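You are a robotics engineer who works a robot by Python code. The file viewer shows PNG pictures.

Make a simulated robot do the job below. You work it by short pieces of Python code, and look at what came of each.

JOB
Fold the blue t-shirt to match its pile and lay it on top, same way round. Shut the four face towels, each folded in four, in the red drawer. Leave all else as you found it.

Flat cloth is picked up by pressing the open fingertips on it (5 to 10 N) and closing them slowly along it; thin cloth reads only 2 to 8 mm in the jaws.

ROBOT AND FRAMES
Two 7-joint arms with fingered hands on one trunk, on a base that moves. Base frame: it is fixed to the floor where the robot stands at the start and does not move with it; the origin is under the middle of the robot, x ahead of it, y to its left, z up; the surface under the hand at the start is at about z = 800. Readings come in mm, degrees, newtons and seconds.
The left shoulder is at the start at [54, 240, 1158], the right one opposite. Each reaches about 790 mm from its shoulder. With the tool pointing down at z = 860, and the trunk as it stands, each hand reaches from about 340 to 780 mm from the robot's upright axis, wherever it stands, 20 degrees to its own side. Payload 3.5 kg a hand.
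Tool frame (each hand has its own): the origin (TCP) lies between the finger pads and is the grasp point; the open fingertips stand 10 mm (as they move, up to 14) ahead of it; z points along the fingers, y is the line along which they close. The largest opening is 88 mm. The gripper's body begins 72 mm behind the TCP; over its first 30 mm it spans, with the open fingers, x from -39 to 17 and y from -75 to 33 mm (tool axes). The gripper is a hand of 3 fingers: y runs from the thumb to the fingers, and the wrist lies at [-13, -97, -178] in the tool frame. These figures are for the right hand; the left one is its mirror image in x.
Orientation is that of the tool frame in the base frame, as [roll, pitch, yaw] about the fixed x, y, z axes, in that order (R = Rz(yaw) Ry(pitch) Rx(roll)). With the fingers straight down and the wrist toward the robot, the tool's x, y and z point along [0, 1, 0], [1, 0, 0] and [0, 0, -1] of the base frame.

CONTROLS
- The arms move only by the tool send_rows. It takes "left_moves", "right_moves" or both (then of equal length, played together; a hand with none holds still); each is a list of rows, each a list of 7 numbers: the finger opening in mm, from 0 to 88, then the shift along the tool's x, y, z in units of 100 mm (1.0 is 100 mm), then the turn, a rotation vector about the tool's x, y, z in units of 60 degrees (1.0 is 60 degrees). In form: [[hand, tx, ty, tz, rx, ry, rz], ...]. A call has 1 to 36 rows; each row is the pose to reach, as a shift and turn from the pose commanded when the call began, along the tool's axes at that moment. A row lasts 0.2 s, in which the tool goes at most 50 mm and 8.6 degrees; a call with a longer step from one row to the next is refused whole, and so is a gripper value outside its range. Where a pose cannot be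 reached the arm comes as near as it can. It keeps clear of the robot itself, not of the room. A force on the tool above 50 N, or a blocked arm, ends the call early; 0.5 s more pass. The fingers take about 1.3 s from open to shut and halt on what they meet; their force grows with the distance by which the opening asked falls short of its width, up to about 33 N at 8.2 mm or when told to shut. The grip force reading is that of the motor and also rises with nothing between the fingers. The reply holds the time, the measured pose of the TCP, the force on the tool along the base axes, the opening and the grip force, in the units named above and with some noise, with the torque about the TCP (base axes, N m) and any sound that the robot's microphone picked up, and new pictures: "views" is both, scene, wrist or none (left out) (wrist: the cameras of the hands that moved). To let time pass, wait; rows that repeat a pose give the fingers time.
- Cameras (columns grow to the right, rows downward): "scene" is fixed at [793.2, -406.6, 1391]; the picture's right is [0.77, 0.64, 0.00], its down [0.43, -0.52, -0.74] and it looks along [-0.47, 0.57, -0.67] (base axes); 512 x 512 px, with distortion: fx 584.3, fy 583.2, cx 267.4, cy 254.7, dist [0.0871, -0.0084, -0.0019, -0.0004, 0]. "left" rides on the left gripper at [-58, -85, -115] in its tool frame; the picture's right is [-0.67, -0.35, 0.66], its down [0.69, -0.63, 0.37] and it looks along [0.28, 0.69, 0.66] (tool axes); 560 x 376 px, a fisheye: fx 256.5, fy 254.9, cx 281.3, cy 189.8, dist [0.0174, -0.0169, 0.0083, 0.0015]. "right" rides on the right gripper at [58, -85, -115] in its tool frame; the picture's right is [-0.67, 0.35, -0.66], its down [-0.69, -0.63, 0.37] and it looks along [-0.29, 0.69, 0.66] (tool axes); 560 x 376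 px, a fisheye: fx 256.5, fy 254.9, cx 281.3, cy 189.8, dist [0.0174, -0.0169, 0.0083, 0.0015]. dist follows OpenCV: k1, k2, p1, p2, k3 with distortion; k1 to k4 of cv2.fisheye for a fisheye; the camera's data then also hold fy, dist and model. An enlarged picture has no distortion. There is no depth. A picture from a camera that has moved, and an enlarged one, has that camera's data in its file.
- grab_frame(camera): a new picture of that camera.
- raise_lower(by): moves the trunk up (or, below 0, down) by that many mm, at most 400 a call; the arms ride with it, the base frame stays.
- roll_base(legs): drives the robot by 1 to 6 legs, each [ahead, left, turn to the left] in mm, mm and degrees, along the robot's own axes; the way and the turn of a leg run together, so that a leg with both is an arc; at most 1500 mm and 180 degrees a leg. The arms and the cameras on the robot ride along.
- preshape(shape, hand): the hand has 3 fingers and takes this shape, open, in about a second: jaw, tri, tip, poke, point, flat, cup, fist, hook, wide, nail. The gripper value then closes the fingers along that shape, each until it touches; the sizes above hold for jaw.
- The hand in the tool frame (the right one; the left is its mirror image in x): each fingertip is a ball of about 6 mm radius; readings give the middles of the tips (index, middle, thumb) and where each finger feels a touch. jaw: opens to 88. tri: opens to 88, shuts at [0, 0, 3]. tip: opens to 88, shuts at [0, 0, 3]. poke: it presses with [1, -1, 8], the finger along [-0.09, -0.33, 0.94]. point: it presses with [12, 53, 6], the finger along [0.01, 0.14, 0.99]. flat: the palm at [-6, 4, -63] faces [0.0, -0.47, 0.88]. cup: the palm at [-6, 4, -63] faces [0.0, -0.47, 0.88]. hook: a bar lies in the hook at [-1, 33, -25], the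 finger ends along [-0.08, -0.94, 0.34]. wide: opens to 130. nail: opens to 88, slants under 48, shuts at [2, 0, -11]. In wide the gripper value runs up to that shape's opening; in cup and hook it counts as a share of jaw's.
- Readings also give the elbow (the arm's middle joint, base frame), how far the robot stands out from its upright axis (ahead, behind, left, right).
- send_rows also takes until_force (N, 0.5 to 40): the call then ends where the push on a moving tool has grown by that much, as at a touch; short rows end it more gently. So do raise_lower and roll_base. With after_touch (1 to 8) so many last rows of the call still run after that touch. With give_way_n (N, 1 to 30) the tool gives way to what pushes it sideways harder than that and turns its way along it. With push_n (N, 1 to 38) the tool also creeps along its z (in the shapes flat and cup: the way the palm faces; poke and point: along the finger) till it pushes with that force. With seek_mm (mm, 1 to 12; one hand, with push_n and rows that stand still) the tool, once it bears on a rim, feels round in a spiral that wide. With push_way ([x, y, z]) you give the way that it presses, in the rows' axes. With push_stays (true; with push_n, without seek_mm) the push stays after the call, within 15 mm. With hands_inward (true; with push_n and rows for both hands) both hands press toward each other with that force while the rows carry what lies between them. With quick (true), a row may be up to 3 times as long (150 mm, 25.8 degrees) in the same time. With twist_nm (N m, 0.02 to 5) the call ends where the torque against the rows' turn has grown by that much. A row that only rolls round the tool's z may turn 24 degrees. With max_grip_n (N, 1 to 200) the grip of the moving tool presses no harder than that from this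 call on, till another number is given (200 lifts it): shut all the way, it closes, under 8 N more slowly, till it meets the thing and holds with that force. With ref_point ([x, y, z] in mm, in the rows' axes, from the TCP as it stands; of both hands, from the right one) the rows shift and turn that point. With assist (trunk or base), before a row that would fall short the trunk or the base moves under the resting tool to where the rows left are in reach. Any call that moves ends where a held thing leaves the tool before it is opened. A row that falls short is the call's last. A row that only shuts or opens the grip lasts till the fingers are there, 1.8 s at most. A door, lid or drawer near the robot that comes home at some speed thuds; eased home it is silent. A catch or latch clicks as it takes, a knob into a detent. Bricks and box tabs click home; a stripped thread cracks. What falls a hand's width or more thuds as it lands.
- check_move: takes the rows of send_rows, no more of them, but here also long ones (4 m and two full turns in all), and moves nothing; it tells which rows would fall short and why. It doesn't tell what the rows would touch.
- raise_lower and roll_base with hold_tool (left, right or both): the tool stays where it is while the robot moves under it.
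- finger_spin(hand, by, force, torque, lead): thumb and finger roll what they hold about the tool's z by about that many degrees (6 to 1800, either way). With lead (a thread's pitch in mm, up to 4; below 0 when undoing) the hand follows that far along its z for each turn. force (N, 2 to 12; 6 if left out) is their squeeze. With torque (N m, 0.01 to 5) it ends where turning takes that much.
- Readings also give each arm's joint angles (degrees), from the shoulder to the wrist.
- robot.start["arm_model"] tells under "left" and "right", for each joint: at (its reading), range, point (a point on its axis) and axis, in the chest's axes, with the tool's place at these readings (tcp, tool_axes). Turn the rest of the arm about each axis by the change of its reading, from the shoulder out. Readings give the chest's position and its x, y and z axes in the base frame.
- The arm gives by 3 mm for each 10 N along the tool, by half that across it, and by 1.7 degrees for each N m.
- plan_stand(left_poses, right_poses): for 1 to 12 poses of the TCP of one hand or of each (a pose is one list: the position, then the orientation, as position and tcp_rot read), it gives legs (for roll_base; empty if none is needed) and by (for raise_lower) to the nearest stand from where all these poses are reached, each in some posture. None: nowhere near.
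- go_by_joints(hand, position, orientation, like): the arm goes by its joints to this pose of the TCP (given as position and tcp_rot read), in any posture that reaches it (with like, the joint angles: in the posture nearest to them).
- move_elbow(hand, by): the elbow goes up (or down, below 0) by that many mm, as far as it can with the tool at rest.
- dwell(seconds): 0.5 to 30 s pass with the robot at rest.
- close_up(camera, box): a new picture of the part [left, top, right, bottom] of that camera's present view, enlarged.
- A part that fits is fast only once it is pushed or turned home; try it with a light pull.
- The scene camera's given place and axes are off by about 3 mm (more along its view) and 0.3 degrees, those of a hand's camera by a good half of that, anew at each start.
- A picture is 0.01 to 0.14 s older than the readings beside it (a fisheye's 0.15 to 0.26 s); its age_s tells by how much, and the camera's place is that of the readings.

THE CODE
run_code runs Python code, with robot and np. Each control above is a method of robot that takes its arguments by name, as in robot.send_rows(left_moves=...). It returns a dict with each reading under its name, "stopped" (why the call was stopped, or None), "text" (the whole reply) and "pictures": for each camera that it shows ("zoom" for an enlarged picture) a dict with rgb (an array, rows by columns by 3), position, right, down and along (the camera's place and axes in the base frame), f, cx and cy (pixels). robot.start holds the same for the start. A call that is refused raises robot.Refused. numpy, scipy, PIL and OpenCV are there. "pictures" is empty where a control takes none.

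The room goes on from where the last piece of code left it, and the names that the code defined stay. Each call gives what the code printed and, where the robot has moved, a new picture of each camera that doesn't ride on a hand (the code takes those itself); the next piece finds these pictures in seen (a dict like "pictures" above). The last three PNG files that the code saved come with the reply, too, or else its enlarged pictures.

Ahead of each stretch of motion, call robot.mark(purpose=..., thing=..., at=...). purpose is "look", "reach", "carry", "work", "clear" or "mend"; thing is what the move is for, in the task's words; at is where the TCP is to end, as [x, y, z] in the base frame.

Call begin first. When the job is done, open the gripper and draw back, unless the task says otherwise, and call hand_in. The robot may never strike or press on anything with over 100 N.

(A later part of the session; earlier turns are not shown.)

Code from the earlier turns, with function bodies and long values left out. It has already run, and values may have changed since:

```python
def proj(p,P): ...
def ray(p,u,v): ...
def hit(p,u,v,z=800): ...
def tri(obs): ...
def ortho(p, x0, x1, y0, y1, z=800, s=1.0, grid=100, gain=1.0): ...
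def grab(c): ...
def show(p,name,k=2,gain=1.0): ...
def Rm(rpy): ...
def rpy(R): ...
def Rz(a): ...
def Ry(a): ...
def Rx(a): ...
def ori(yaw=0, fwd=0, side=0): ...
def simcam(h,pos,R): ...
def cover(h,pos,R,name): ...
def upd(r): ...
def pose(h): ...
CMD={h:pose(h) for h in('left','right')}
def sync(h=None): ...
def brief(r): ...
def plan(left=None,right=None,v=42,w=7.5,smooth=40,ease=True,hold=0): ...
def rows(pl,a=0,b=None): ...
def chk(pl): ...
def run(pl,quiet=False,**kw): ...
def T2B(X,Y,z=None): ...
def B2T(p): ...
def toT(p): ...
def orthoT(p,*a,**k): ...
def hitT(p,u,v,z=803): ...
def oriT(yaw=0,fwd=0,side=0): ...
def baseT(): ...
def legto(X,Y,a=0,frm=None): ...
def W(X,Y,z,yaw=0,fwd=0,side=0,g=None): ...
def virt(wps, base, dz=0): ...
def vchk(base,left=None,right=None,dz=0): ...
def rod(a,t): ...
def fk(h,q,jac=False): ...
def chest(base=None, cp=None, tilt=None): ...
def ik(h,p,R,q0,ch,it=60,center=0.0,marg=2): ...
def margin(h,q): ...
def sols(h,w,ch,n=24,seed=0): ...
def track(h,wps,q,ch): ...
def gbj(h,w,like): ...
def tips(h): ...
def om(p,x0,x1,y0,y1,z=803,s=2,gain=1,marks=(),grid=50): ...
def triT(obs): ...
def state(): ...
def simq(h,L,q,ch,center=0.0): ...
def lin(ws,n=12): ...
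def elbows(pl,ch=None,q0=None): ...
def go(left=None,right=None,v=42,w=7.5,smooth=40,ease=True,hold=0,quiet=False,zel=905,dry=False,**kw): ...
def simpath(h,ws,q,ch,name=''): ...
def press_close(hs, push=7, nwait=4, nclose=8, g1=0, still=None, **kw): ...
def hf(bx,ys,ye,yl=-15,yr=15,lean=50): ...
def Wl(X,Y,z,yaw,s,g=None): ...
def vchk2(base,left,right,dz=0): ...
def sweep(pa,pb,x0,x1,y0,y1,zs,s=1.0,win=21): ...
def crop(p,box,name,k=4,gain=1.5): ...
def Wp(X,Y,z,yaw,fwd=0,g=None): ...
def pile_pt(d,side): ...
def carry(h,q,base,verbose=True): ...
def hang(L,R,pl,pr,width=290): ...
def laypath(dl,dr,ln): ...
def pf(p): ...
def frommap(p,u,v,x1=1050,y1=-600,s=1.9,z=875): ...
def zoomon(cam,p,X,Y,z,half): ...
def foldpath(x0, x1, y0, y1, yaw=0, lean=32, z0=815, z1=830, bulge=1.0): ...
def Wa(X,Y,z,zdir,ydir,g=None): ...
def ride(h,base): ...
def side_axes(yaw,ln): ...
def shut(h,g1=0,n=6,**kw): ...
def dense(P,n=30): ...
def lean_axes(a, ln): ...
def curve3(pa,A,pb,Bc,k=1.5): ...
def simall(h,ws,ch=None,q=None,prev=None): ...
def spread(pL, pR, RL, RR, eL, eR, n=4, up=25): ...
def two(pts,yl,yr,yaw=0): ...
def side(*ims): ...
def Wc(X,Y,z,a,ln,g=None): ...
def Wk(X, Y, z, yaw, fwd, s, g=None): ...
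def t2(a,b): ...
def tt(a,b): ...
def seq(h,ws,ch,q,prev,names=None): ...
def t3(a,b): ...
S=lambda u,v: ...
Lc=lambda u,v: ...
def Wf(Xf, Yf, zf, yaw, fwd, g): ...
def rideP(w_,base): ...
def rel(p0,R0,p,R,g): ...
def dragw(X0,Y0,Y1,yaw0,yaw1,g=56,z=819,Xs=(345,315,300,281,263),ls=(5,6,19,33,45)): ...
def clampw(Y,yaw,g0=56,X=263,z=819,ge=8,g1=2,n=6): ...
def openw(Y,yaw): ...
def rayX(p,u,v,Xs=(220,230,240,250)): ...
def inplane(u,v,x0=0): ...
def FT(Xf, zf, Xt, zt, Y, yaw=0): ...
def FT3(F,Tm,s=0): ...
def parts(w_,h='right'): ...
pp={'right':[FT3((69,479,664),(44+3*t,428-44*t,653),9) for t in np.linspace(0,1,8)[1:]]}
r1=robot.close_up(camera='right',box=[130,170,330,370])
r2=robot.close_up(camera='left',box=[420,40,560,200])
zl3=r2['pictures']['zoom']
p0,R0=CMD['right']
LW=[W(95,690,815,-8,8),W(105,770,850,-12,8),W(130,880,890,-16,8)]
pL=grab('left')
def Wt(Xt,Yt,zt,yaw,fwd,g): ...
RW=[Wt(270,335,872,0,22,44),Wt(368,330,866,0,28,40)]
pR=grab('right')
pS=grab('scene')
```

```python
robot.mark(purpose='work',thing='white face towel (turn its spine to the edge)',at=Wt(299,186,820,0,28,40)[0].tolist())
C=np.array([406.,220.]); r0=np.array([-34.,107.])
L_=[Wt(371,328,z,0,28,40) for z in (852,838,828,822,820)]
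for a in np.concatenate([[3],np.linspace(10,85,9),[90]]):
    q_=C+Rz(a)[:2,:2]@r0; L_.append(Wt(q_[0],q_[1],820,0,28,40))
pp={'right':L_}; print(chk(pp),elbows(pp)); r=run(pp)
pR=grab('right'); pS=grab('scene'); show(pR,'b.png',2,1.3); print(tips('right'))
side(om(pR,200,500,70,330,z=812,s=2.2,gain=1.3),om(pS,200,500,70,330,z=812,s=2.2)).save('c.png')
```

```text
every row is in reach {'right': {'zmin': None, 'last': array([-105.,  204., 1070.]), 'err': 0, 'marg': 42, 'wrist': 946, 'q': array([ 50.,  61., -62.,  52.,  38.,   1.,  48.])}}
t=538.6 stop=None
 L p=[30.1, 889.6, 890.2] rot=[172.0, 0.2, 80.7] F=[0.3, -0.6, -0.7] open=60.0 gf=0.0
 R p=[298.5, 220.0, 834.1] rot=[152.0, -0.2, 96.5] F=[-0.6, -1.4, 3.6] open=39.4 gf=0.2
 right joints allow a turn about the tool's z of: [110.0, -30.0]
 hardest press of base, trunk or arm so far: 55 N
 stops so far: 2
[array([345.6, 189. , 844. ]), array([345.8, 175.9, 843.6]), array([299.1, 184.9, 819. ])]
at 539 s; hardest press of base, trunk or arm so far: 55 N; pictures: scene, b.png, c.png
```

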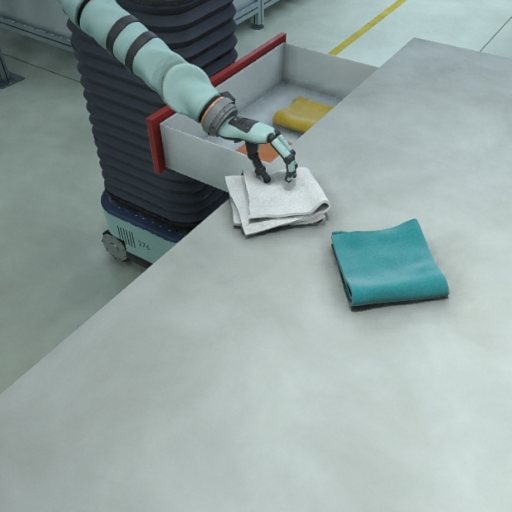

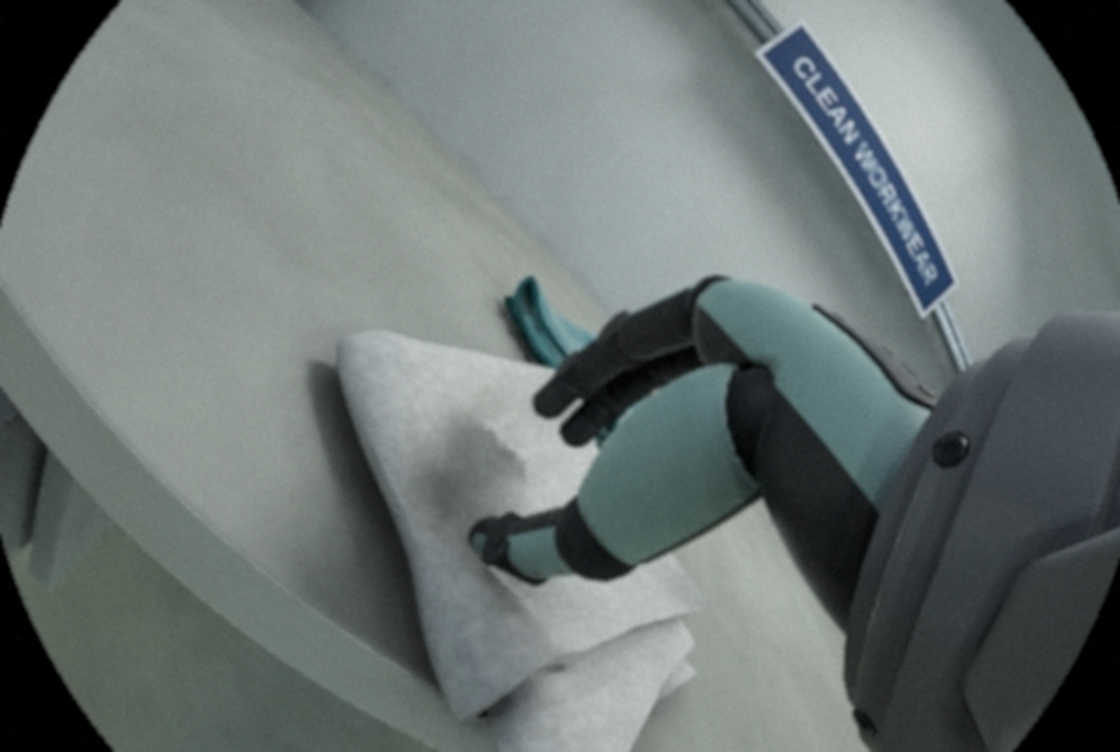

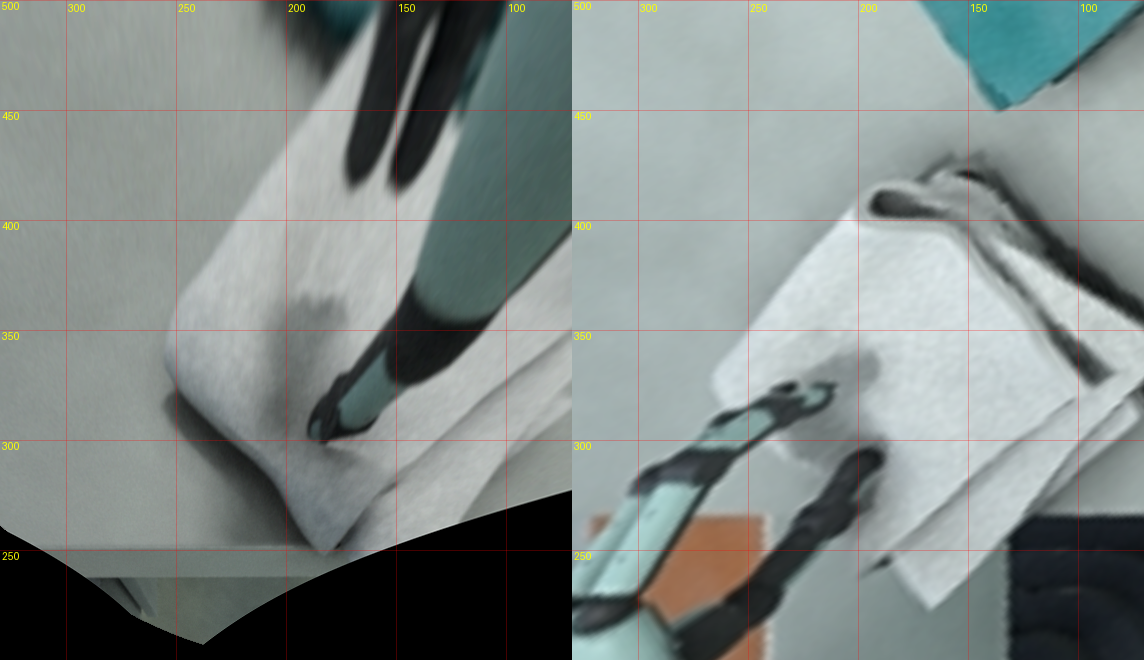

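```python
robot.mark(purpose='work',thing='white face towel (turn its spine to the edge)',at=Wt(253,268,819,46,3,40)[0].tolist())
RW=[Wt(288,215,819.5,0,12,40),Wt(282,230,819,2,3,40),Wt(253,268,819,47,3,40)]
go(None,RW,v=20,w=6.5,smooth=5,dry=True)
r=go(None,RW,v=20,w=6.5,smooth=5)
pR=grab('right'); pS=grab('scene'); show(pR,'b.png',2,1.3); print(tips('right'))
side(om(pR,170,470,130,390,z=812,s=2.2,gain=1.3),om(pS,170,470,130,390,z=812,s=2.2)).save('c.png')
```

```text
every row is in reach 12 rows
  right {'zmin': None, 'last': array([ -24.,  270., 1150.]), 'err': 0, 'marg': 2, 'wrist': 954, 'q': array([  84.,   52., -133.,   42.,    7.,   51.,   70.])}
t=541.5 stop=None
 L p=[30.1, 889.7, 890.3] rot=[172.0, 0.2, 80.7] F=[-0.3, 0.2, -0.7] open=60.0 gf=0.1
 R p=[236.7, 315.5, 822.4] rot=[177.2, -0.1, 143.3] F=[1.2, -2.7, 0.6] open=40.3 gf=0.0
 right joints allow a turn about the tool's z of: [150.0, -10.0]
 hardest press of base, trunk or arm so far: 55 N
 stops so far: 2
[array([285.6, 308.5, 821.1]), array([295.2, 299.6, 820.7]), array([252.6, 267.3, 818.3])]
at 542 s; hardest press of base, trunk or arm so far: 55 N; pictures: scene, b.png, c.png
```

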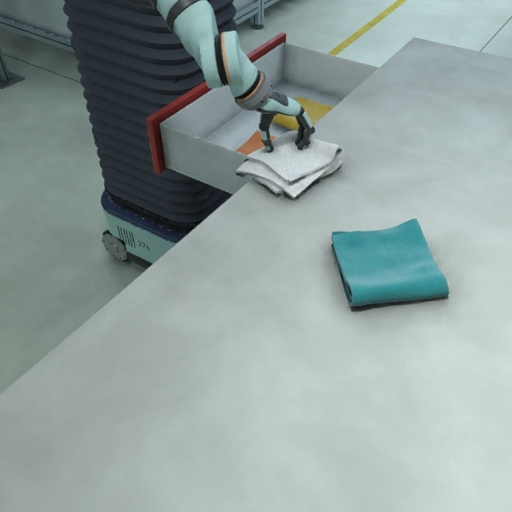

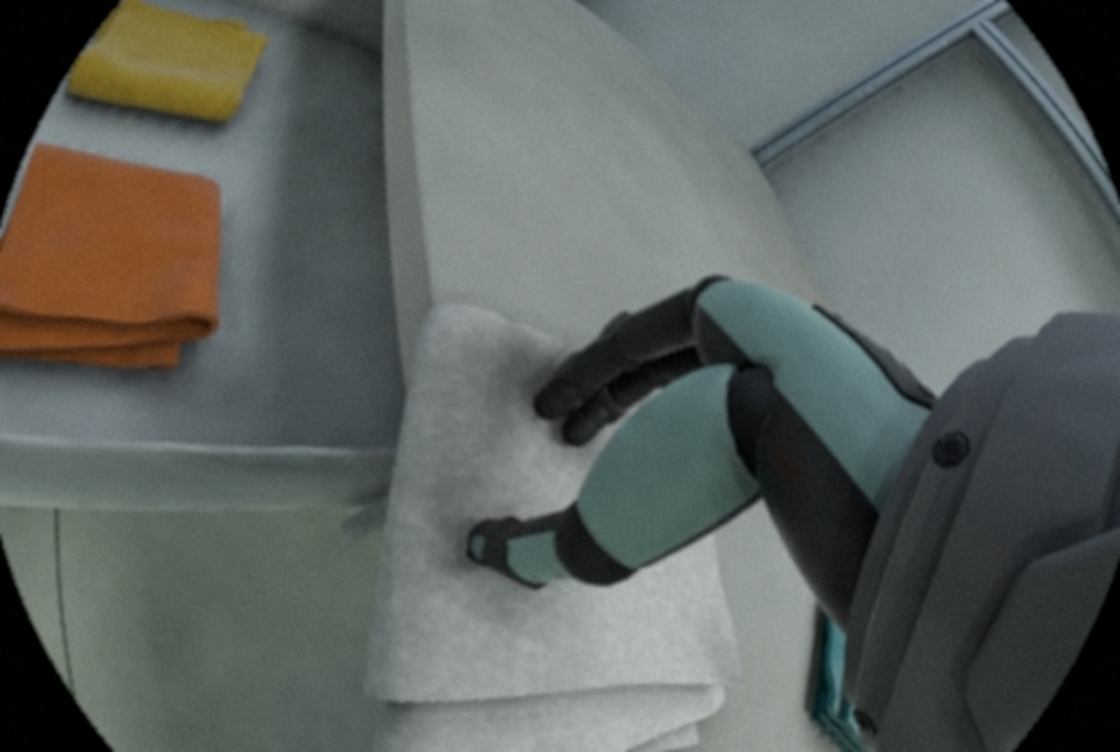

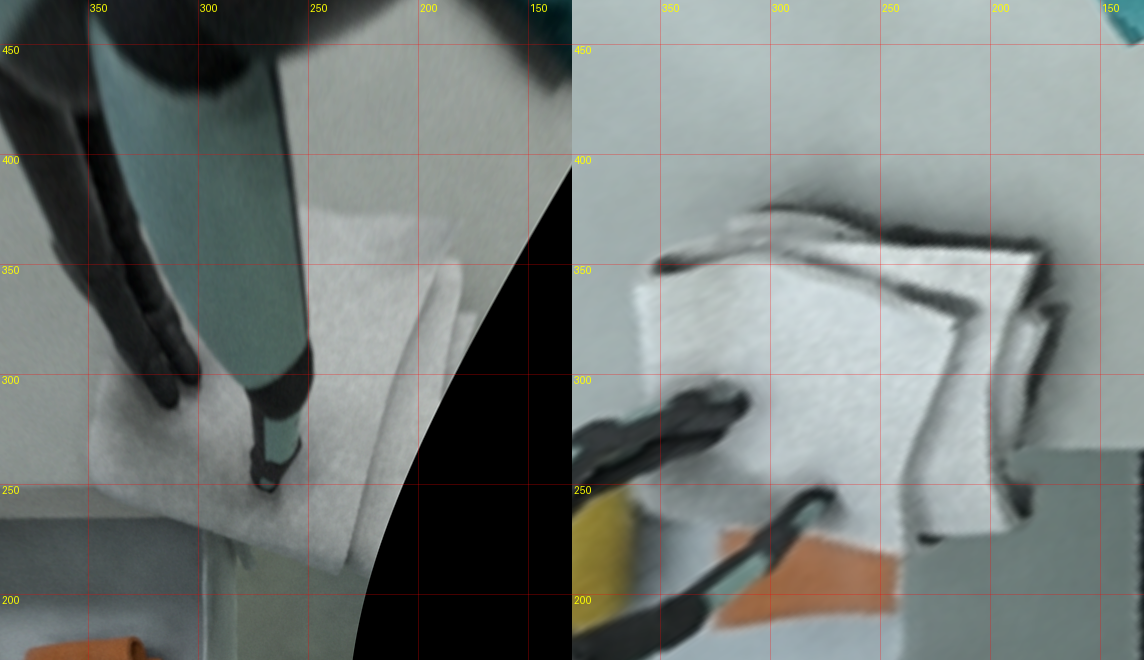

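```python
r3=robot.close_up(camera='scene',box=[225,100,355,220]); z3=r3['pictures']['zoom']; show(z3,'c.png',2,1.0)
r1=robot.close_up(camera='right',box=[150,130,400,376]); zr=r1['pictures']['zoom']; show(zr,'b.png',2,1.6)
pL=grab('left'); show(pL,'a.png',2,1.0)
```

```text
at 542 s; hardest press of base, trunk or arm so far: 55 N; pictures: c.png, b.png, a.png
```

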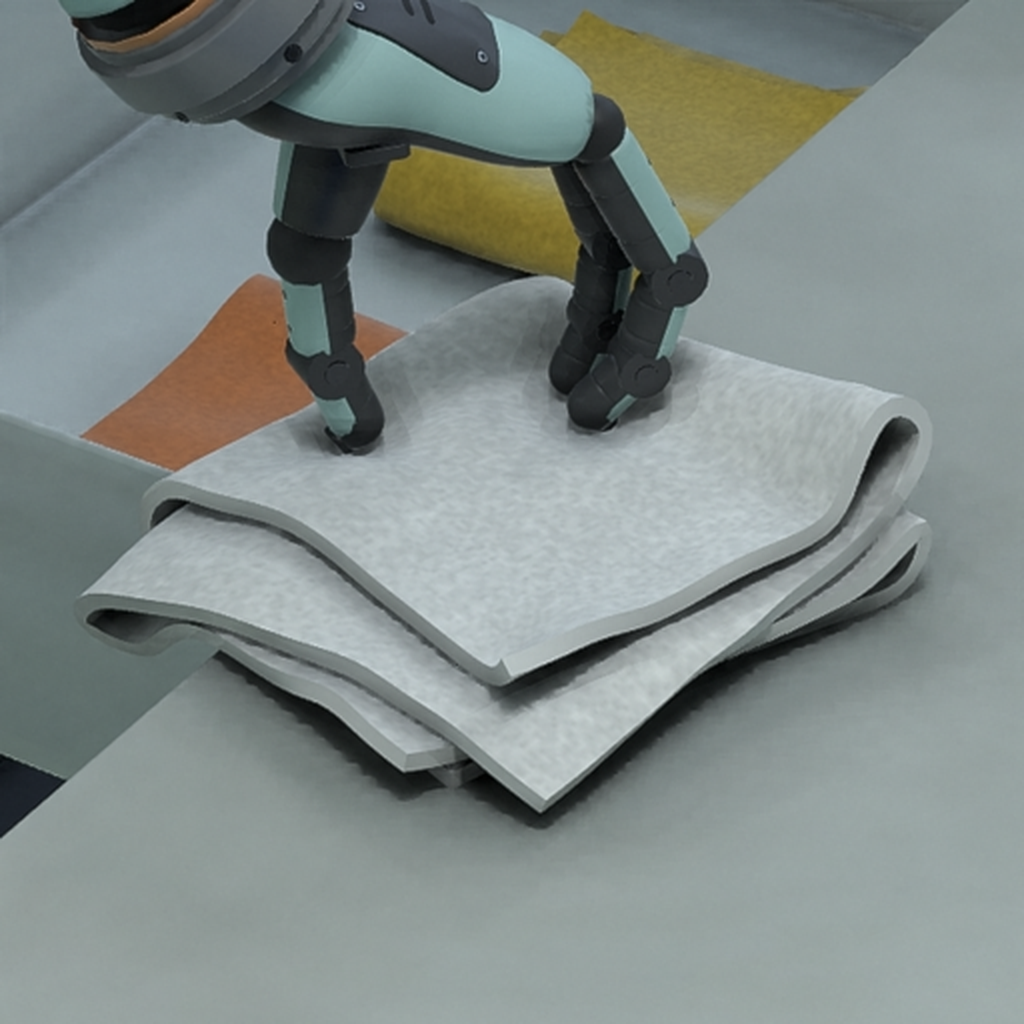

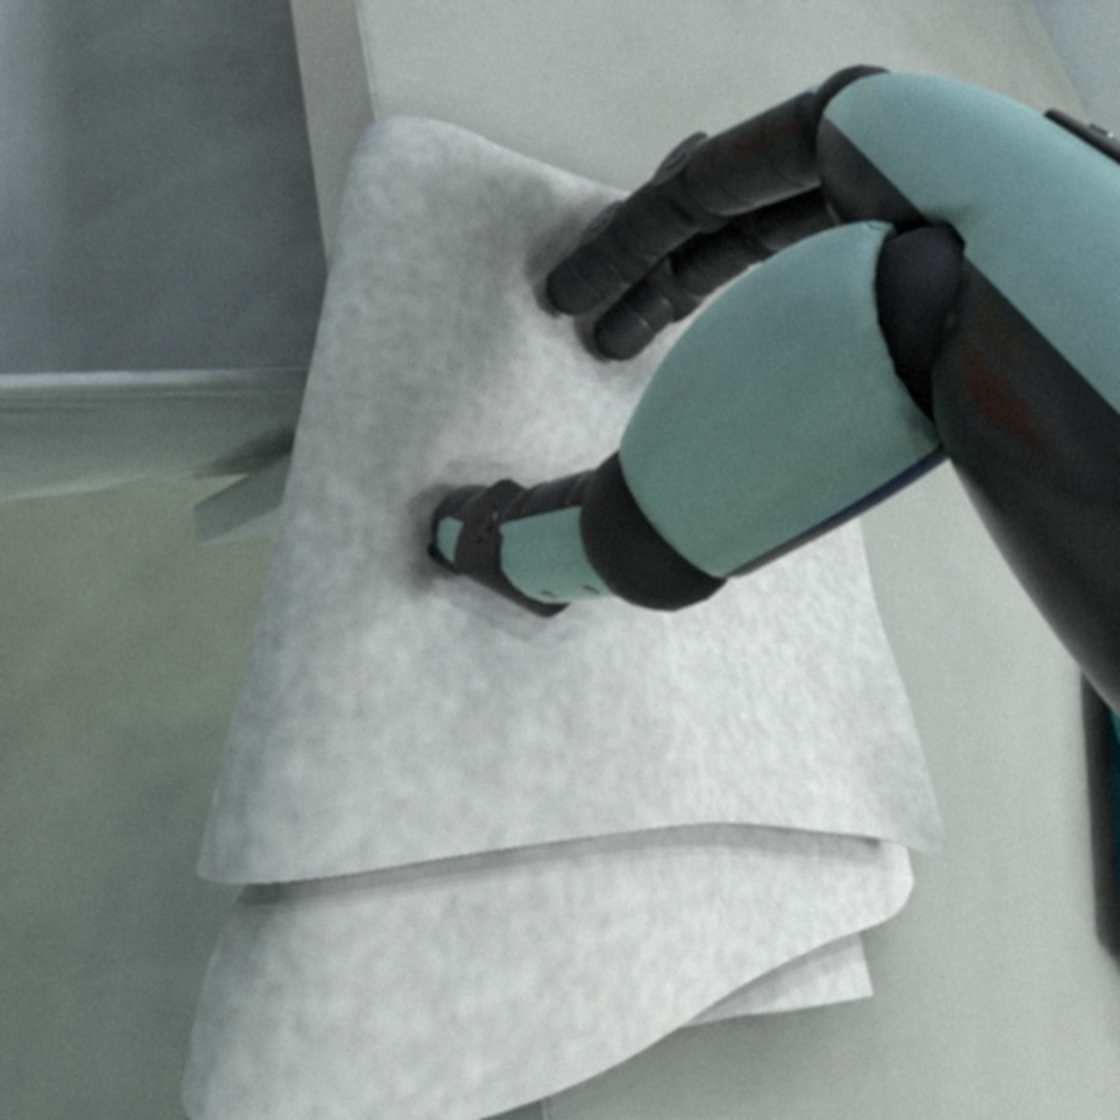

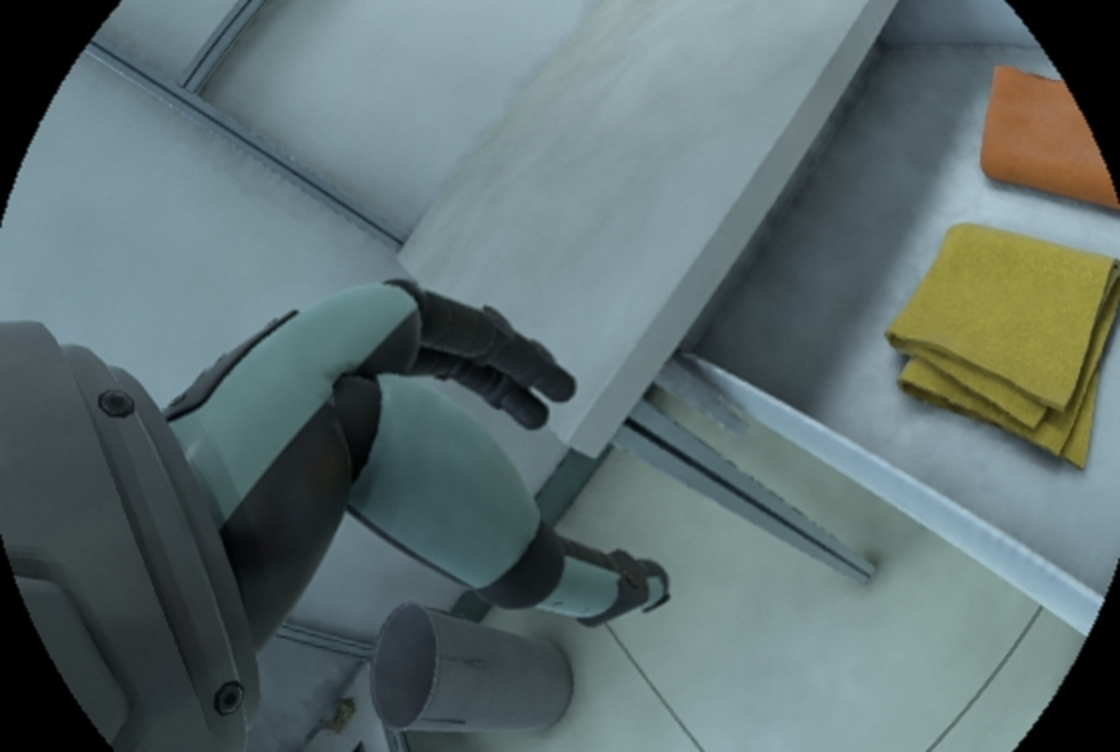

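```python
for n_,a,b in(('L4',(503,672),(948,853)),('L3',(542,802),(913,882)),('L2',(405,760),(872,995)),('outer spine end',(146,497),(198,875)),('inner spine end',(80,600),(186,1105)),('double corner',(540,282),(385,122))):
    print(n_,triT([(z3,a[0]/2,a[1]/2),(zr,b[0]/2,b[1]/2)]))
print('L1',hitT(z3,447/2,783/2,802),'lower fold end',hitT(z3,925/2,570/2,805),'upper fold end',hitT(z3,930/2,430/2,830))
for uv in((345,190),(320,320),(290,470),(262,620),(225,770)): print([hitT(zr,uv[0]/2,uv[1]/2,z).tolist() for z in(800,812)])
```

```text
L4 (array([337.2, 192.8, 830.6]), [0.4, 0.4])
L3 (array([354. , 180.9, 810.7]), [0.2, 0.2])
L2 (array([324.5, 174.3, 814. ]), [0.0, 0.0])
outer spine end (array([212.6, 236.7, 805.1]), [1.5, 1.5])
inner spine end (array([213.2, 210.5, 792.2]), [0.5, 0.5])
double corner (array([250.8, 346.9, 816.8]), [3.0, 3.0])
L1 [327.8 186.  802. ] lower fold end [377.5 309.4 805. ] upper fold end [368.  325.4 830. ]
[[248.3, 337.5, 800.0], [240.9, 330.5, 812.0]]
[[239.5, 310.2, 800.0], [232.9, 305.7, 812.0]]
[[231.0, 284.3, 800.0], [225.2, 282.2, 812.0]]
[[224.2, 263.0, 800.0], [219.0, 262.8, 812.0]]
[[217.4, 245.4, 800.0], [212.8, 246.8, 812.0]]
at 542 s; hardest press of base, trunk or arm so far: 55 N; pictures: none, as the robot has not moved
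```

```python
def FY(Xf,zf,Xt,zt,Y0=274,yaw=-13):
    k_=np.tan(np.radians(yaw)); return FT3((Xf,Y0+k_*(Xf-246),zf),(Xt,Y0+k_*(Xt-246),zt))
robot.mark(purpose='reach',thing='white face towel (clamp the spine)',at=FY(286,826,232,762)[0].tolist())
RW=[Wt(251,268,843,45,4,42),FT3((285,280,850),(222,272,842)),FY(279,846,199,820),FY(283,834,205,778),FY(286,826,230,763)]
pp=go(None,RW,v=24,smooth=12,dry=True)
print([np.round(B2T(x[0]+x[1]@np.array([0,-(x[2]/2+6.5),2]))).tolist() for x in pp['right']])
r=go(None,RW,v=24,smooth=12)
print(tips('right'))
pR=grab('right'); show(pR,'b.png',2,1.5)
r3=robot.close_up(camera='scene',box=[205,100,355,230]); z3=r3['pictures']['zoom']; show(z3,'c.png',2,1.0)
```

```text
every row is in reach 15 rows
  right {'zmin': None, 'last': array([-102.,  210., 1061.]), 'err': 0, 'marg': 9, 'wrist': 844, 'q': array([ 53.,  60., -93.,  79., -20., -72., 163.])}
[[252.0, 268.0, 830.0], [247.0, 267.0, 841.0], [242.0, 268.0, 842.0], [237.0, 268.0, 843.0], [231.0, 270.0, 842.0], [226.0, 271.0, 841.0], [222.0, 273.0, 840.0], [214.0, 276.0, 835.0], [207.0, 279.0, 828.0], [202.0, 284.0, 820.0], [201.0, 285.0, 806.0], [203.0, 284.0, 790.0], [210.0, 282.0, 776.0], [223.0, 279.0, 767.0], [230.0, 278.0, 763.0]]
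t=545.2 stop=None
 L p=[30.1, 889.9, 890.5] rot=[172.0, 0.2, 80.7] F=[-1.3, 0.5, -0.4] open=60.0 gf=0.2
 R p=[224.3, 298.8, 795.4] rot=[132.2, 0.1, 83.8] F=[-1.2, -3.1, 1.8] open=72.5 gf=0.0
 right joints allow a turn about the tool's z of: [230.0, -130.0]
 hardest press of base, trunk or arm so far: 55 N
 stops so far: 2
[array([286.7, 269.6, 822. ]), array([284.1, 256.2, 823.6]), array([232.8, 276.3, 764.4])]
at 545 s; hardest press of base, trunk or arm so far: 55 N; pictures: scene, b.png, c.png
```

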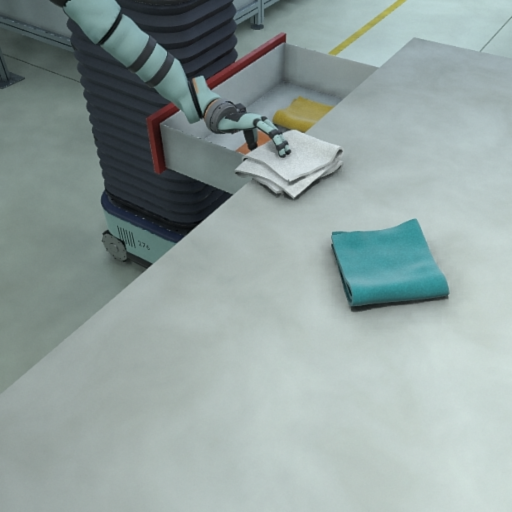

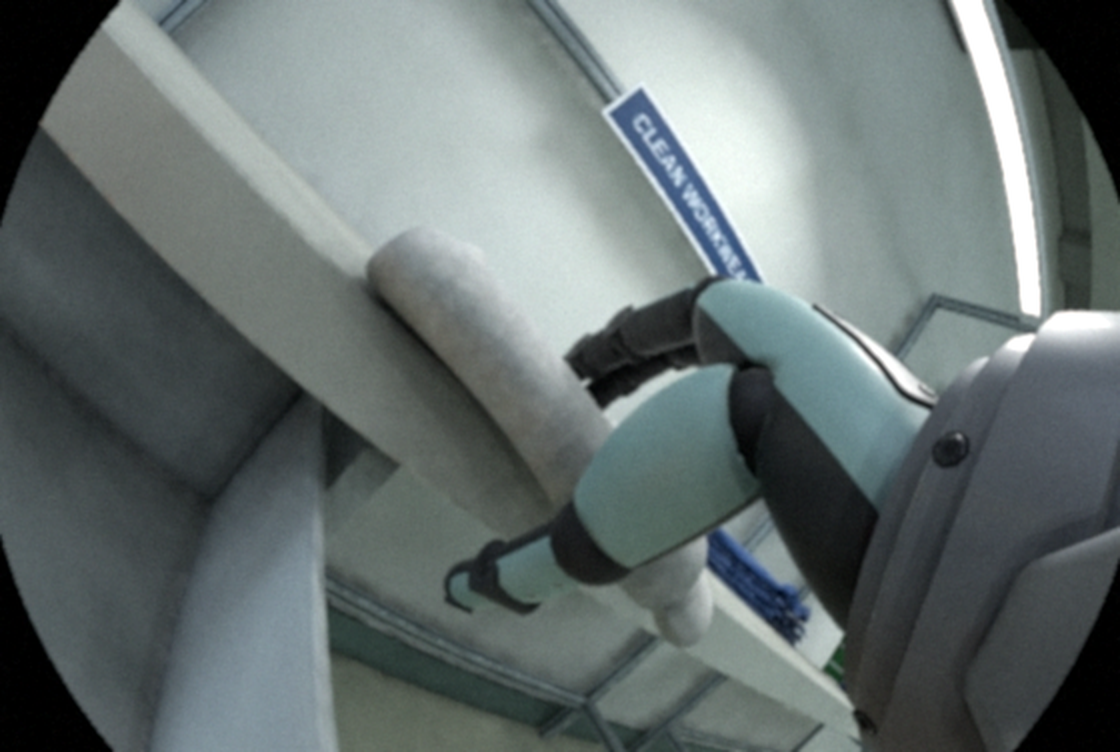

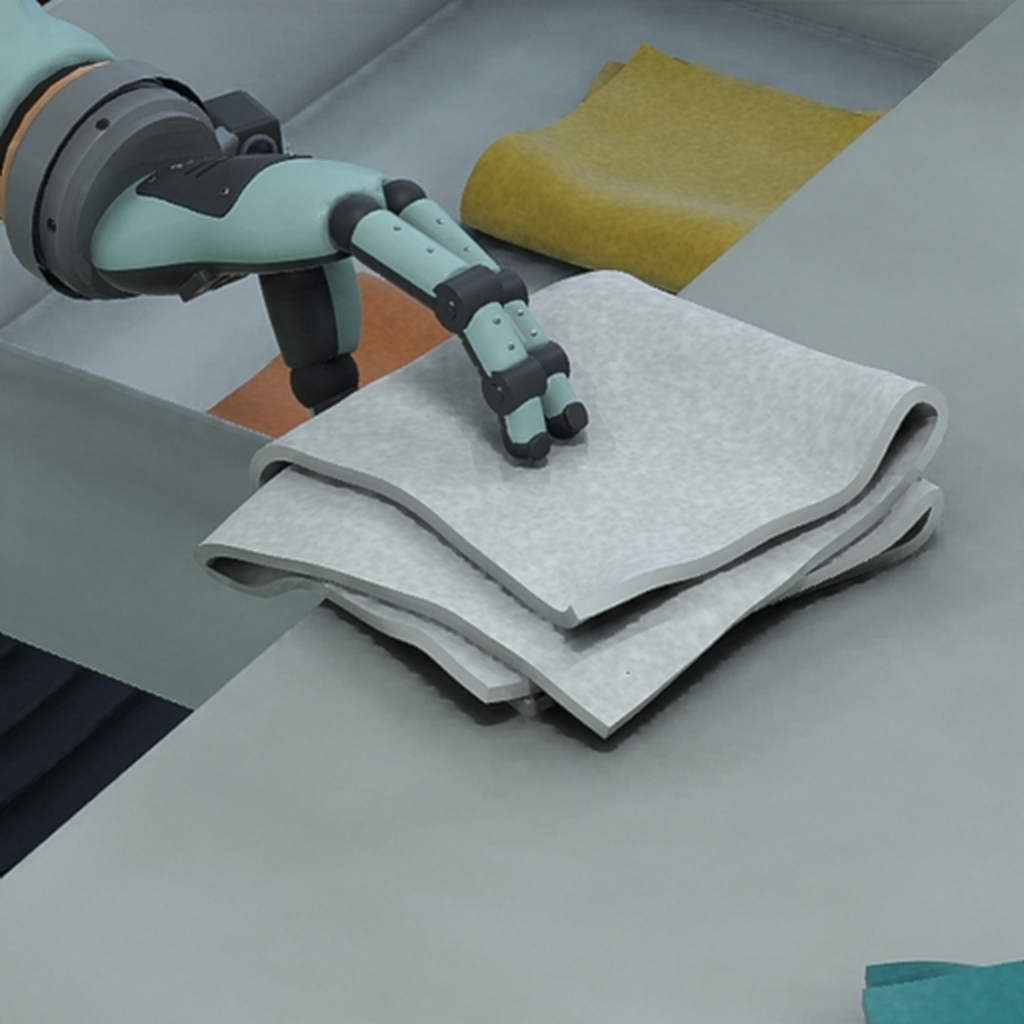

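```python
path=[(286,825,238,764),(286,825,245,767),(285,829,246,774),(281,833,246,782),(276,834,246,790),(270,834,246,798),(264,830,246,803),(258,824,246,807)]
pp={'right':[FY(*a) for a in path]}; pp['right'].append((pp['right'][-1][0],pp['right'][-1][1],2.))
print(chk(pp),[round(x[2]) for x in pp['right']],elbows(pp))
if chk(pp).startswith('every'):
    r=run(pp,max_grip_n=9); print(tips('right'))
    r1=robot.close_up(camera='right',box=[140,110,380,350]); show(r1['pictures']['zoom'],'a.png',2,1.7)
    r3=robot.close_up(camera='scene',box=[205,100,355,230]); z3=r3['pictures']['zoom']; show(z3,'c.png',2,1.0)
```

```text
every row is in reach [65, 59, 55, 49, 41, 31, 20, 8, 2] {'right': {'zmin': None, 'last': array([-120.,  203., 1049.]), 'err': 0, 'marg': 6, 'wrist': 823, 'q': array([ 47.,  60., -85.,  81., -27., -76., 163.])}}
t=548.0 stop=None
 L p=[30.3, 889.8, 890.5] rot=[172.0, 0.2, 80.7] F=[0.2, 0.8, -0.1] open=60.0 gf=0.1
 R p=[217.5, 299.4, 816.1] rot=[125.7, 0.0, 83.9] F=[1.0, -2.4, 2.1] open=8.9 gf=8.9
 right joints allow a turn about the tool's z of: [240.0, -140.0]
 hardest press of base, trunk or arm so far: 55 N
 stops so far: 2
[array([259.9, 275.4, 823.3]), array([257.5, 261.7, 823.7]), array([246.6, 273.8, 808.1])]
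at 548 s; hardest press of base, trunk or arm so far: 55 N; pictures: scene, a.png, c.png
```

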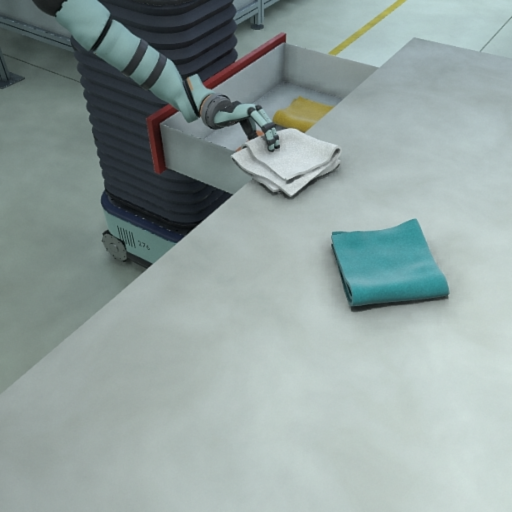

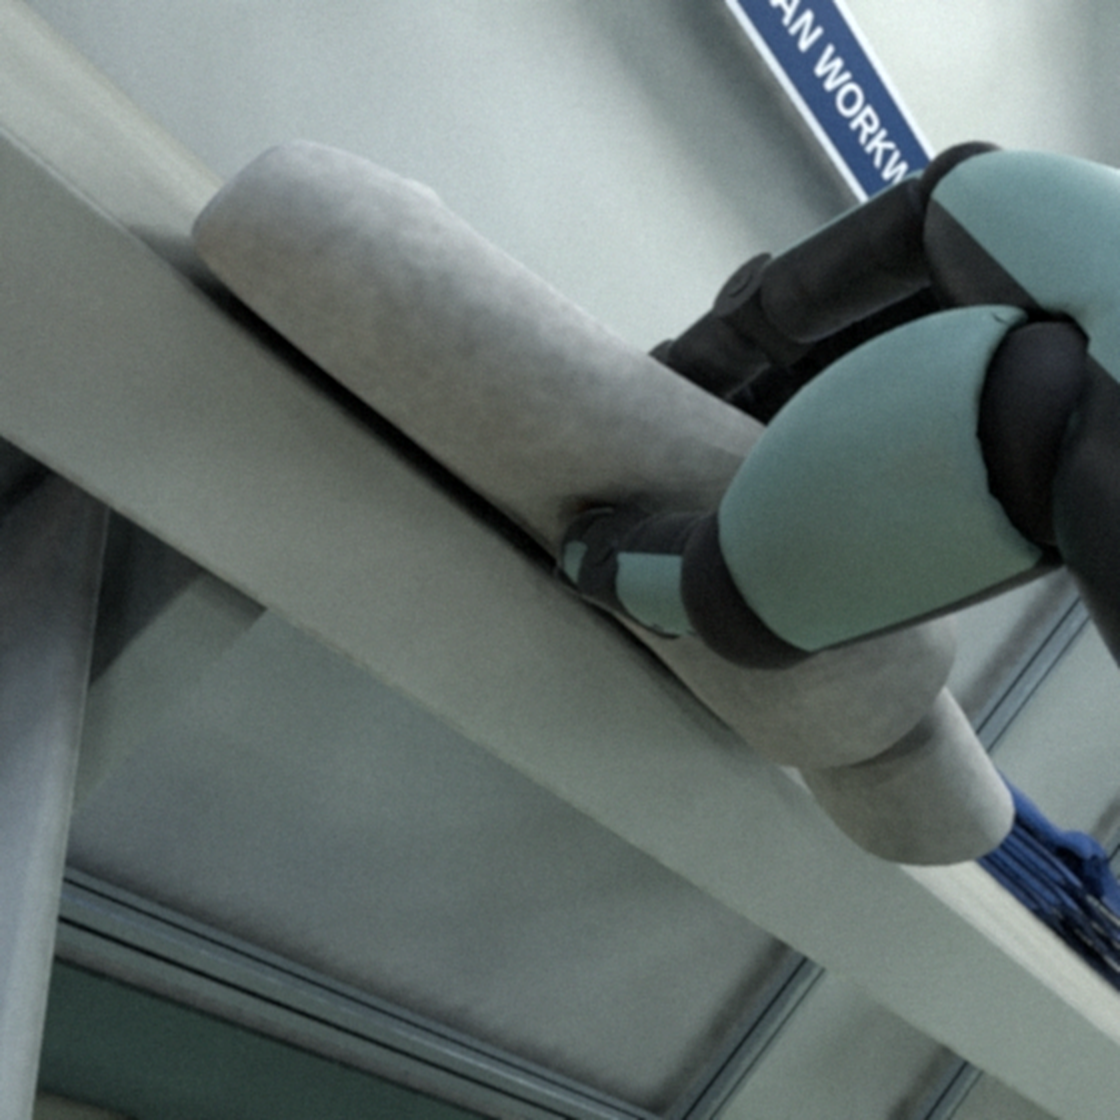

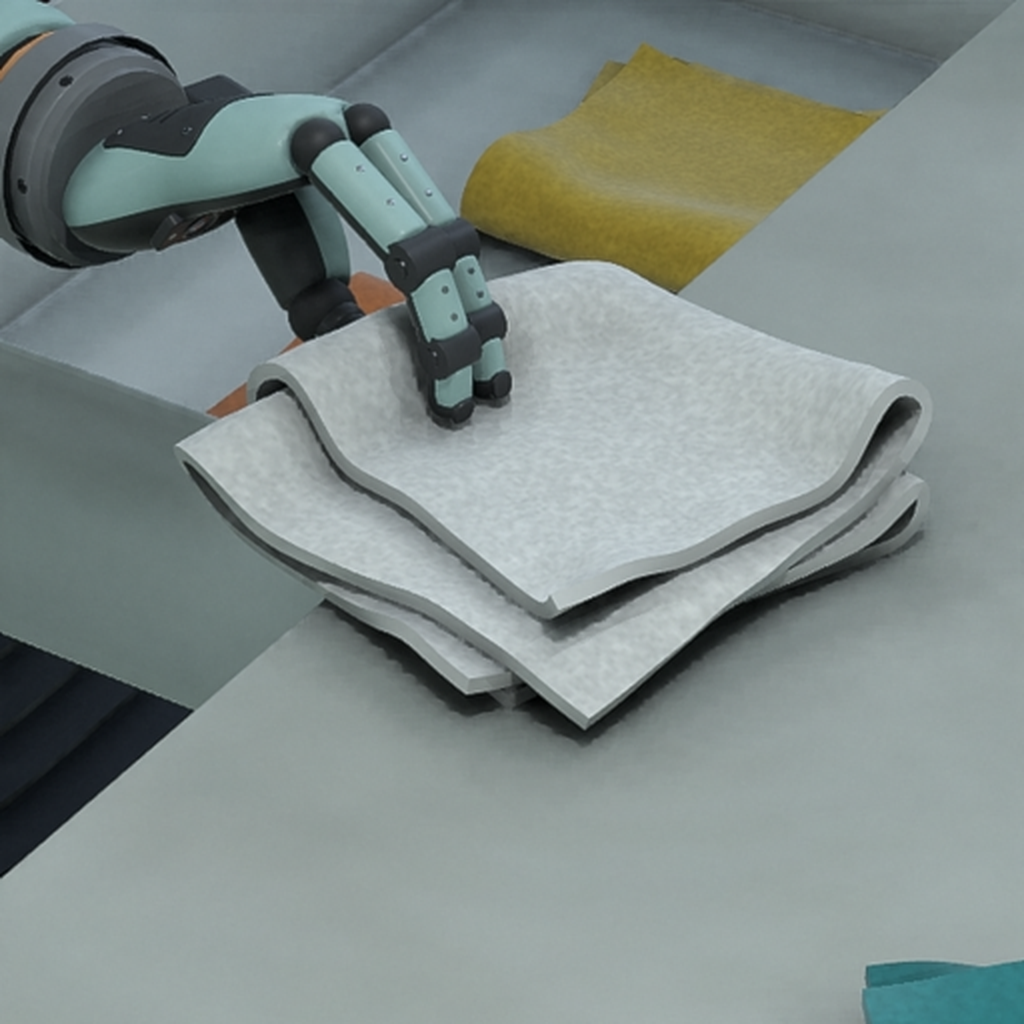

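```python
robot.mark(purpose='carry',thing='white face towel (onto the yellow one in the red drawer)',at=T2B(205,668,835).tolist())
sync('right')
RW=[W(236,277,866,-12,45),W(200,300,915,-8,30),W(192,500,900,0,16),W(192,640,872,0,14),W(205,668,835,0,14)]
go(None,RW,v=30,smooth=40,dry=True)
r=go(None,RW,v=30,smooth=40)
pL=grab('left'); pR=grab('right'); show(pL,'a.png',2,1.1); show(pR,'b.png',2,1.5)
r3=robot.close_up(camera='scene',box=[260,10,410,160]); z3=r3['pictures']['zoom']; show(z3,'c.png',2,1.0)
```

```text
every row is in reach 18 rows
  right {'zmin': None, 'last': array([  -3.,  388., 1062.]), 'err': 0, 'marg': 17, 'wrist': 865, 'q': array([ 72.,  26., -82.,  89.,  42., -88., 121.])}
t=552.5 stop=None
 L p=[30.2, 891.0, 890.1] rot=[172.0, 0.2, 80.7] F=[-0.1, 1.9, 1.5] open=60.0 gf=0.0
 R p=[130.2, 687.6, 837.2] rot=[165.9, -0.3, 96.2] F=[0.3, -2.8, 1.6] open=8.9 gf=9.4
 right joints allow a turn about the tool's z of: [70.0, -150.0]
 hardest press of base, trunk or arm so far: 55 N
 stops so far: 2
at 554 s; hardest press of base, trunk or arm so far: 55 N; pictures: scene, a.png, b.png, c.png
```

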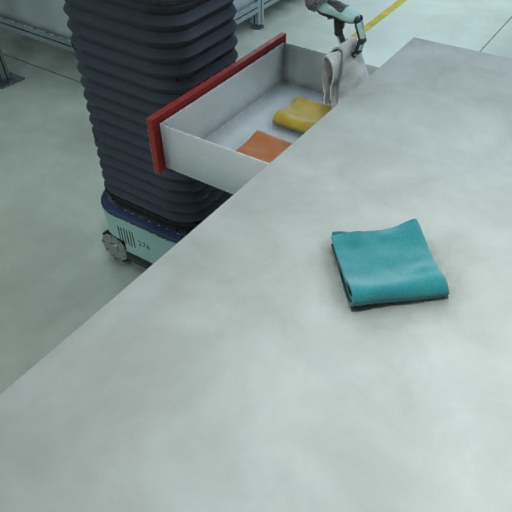

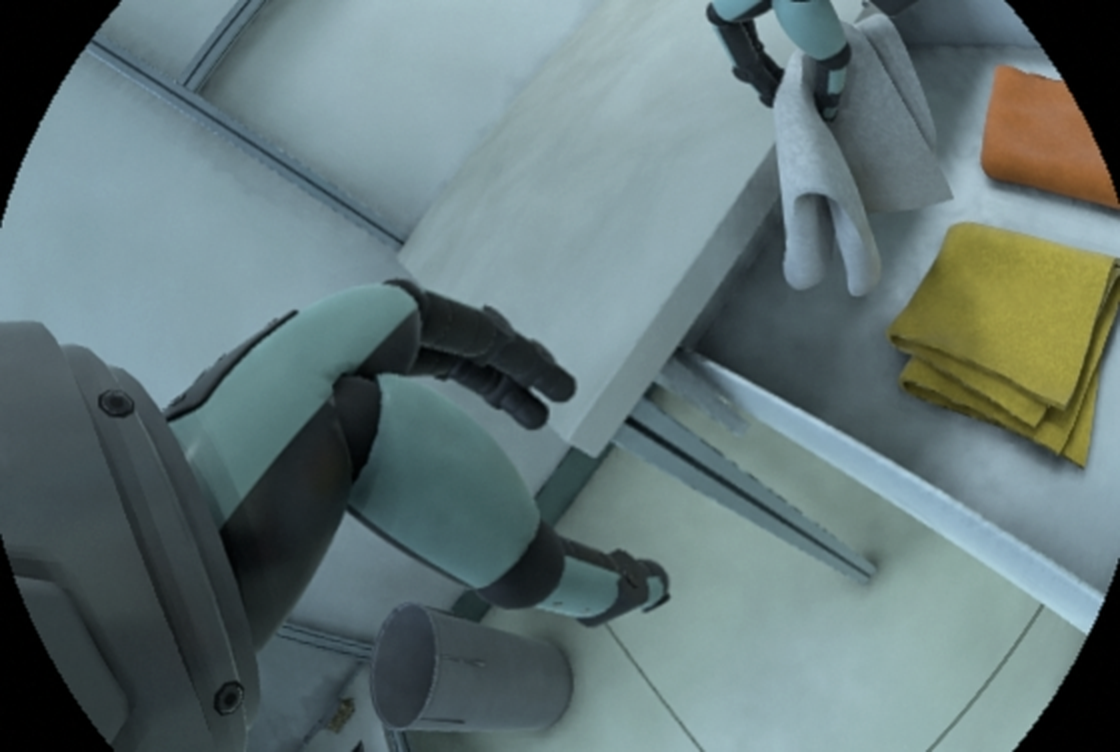

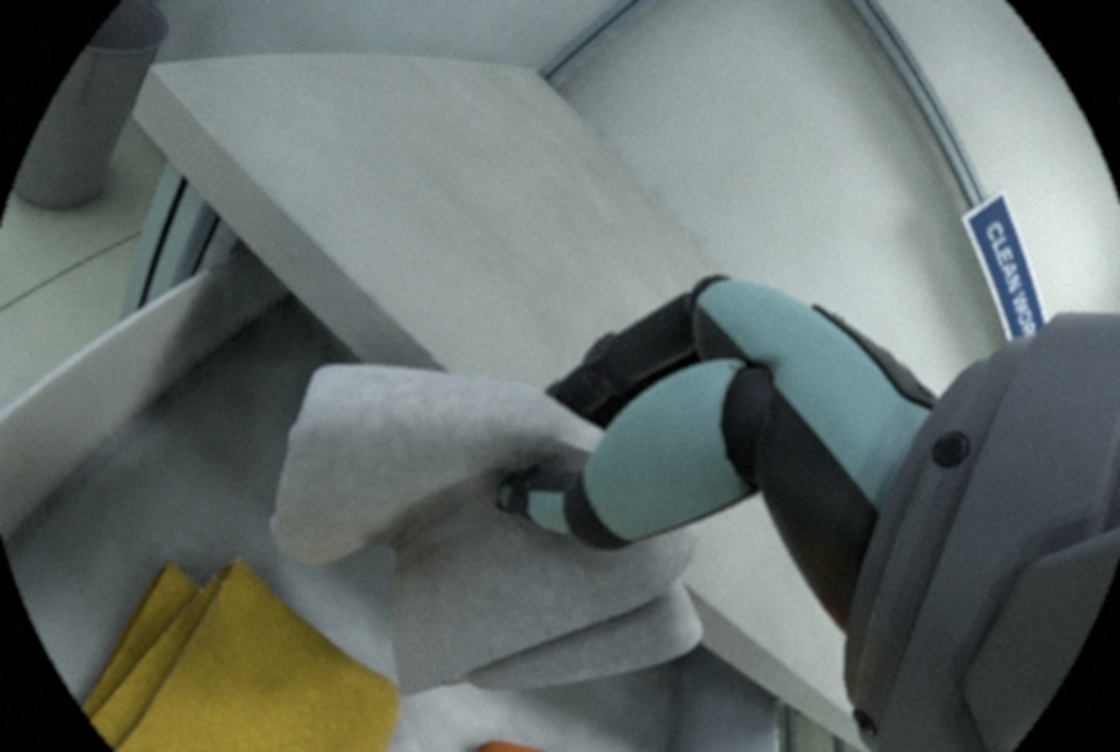

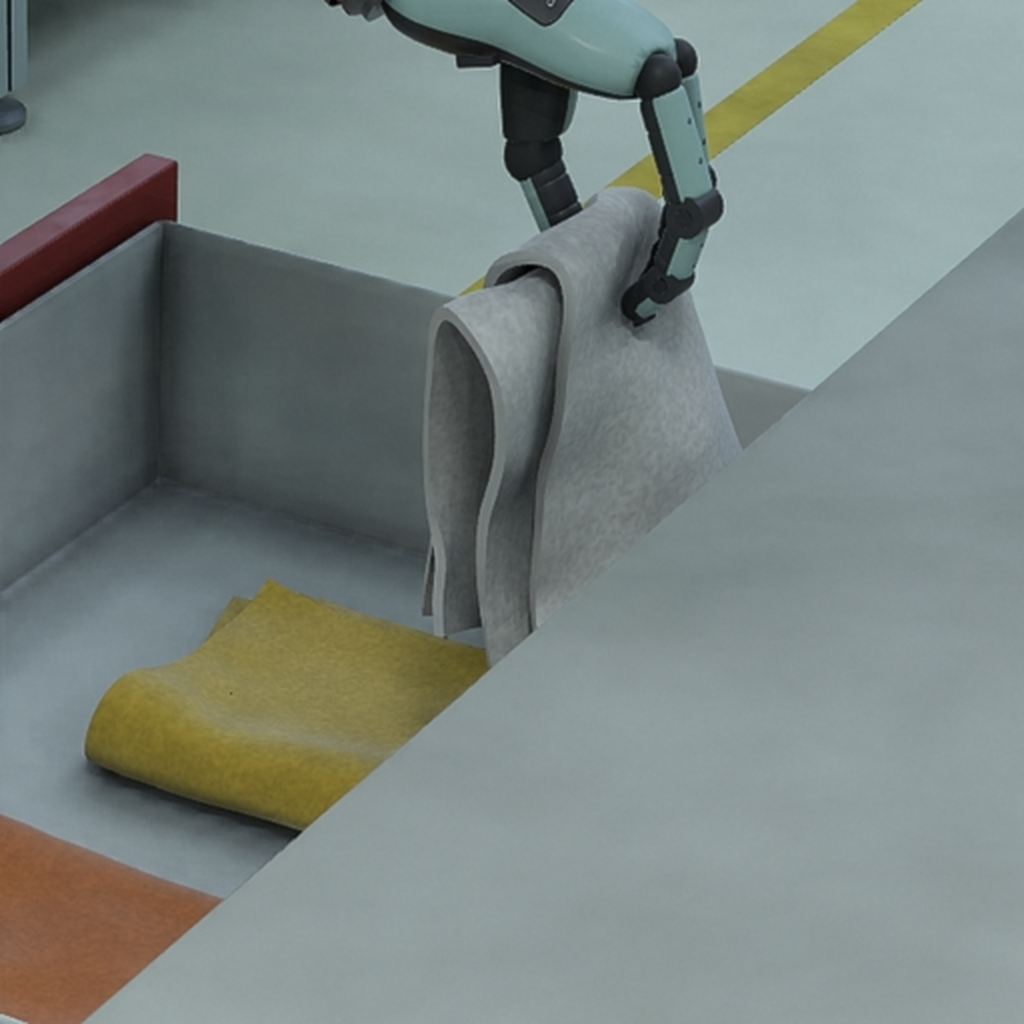

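```python
print('L1 corner',triT([(pL,953/2,199/2),(pR,398/2,695/2),(z3,424/2,616/2)]))
print('left lower loop',triT([(pL,862/2,292/2),(pR,312/2,560/2)]))
print('left top end',triT([(pL,812/2,195/2),(pR,315/2,375/2)]))
print('inner spine end',triT([(pL,880/2,14/2),(pR,700/2,637/2),(z3,440/2,310/2)]))
print('inner V',triT([(pL,868/2,211/2),(pR,392/2,548/2)]))
print('L2 corner',triT([(pR,470/2,684/2),(z3,440/2,636/2)]))
print('yellow far-left top',triT([(pL,890/2,333/2),(pR,238/2,560/2)]),'lower',triT([(pL,900/2,382/2),(pR,168/2,565/2)]),'far-right',triT([(pL,955/2,226/2),(pR,395/2,688/2)]))
r2=robot.close_up(camera='left',box=[340,0,520,180]); show(r2['pictures']['zoom'],'a.png',2,1.2)
```

```text
L1 corner (array([162.5, 630. , 730. ]), [2.5, 2.7, 0.6])
left lower loop (array([228.5, 682.7, 666.9]), [4.6, 4.6])
left top end (array([169.6, 733.4, 842.1]), [2.4, 2.4])
inner spine end (array([178.2, 601. , 852.6]), [2.2, 3.0, 2.5])
inner V (array([203.7, 671.8, 756. ]), [2.7, 2.7])
L2 corner (array([181.6, 606.1, 738.2]), [0.5, 0.5])
yellow far-left top (array([190.4, 713.1, 676.3]), [2.1, 2.1]) lower (array([168.9, 739.1, 663.6]), [0.9, 0.9]) far-right (array([180.5, 611. , 679.9]), [2.6, 2.6])
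at 554 s; hardest press of base, trunk or arm so far: 55 N; pictures: a.png
```

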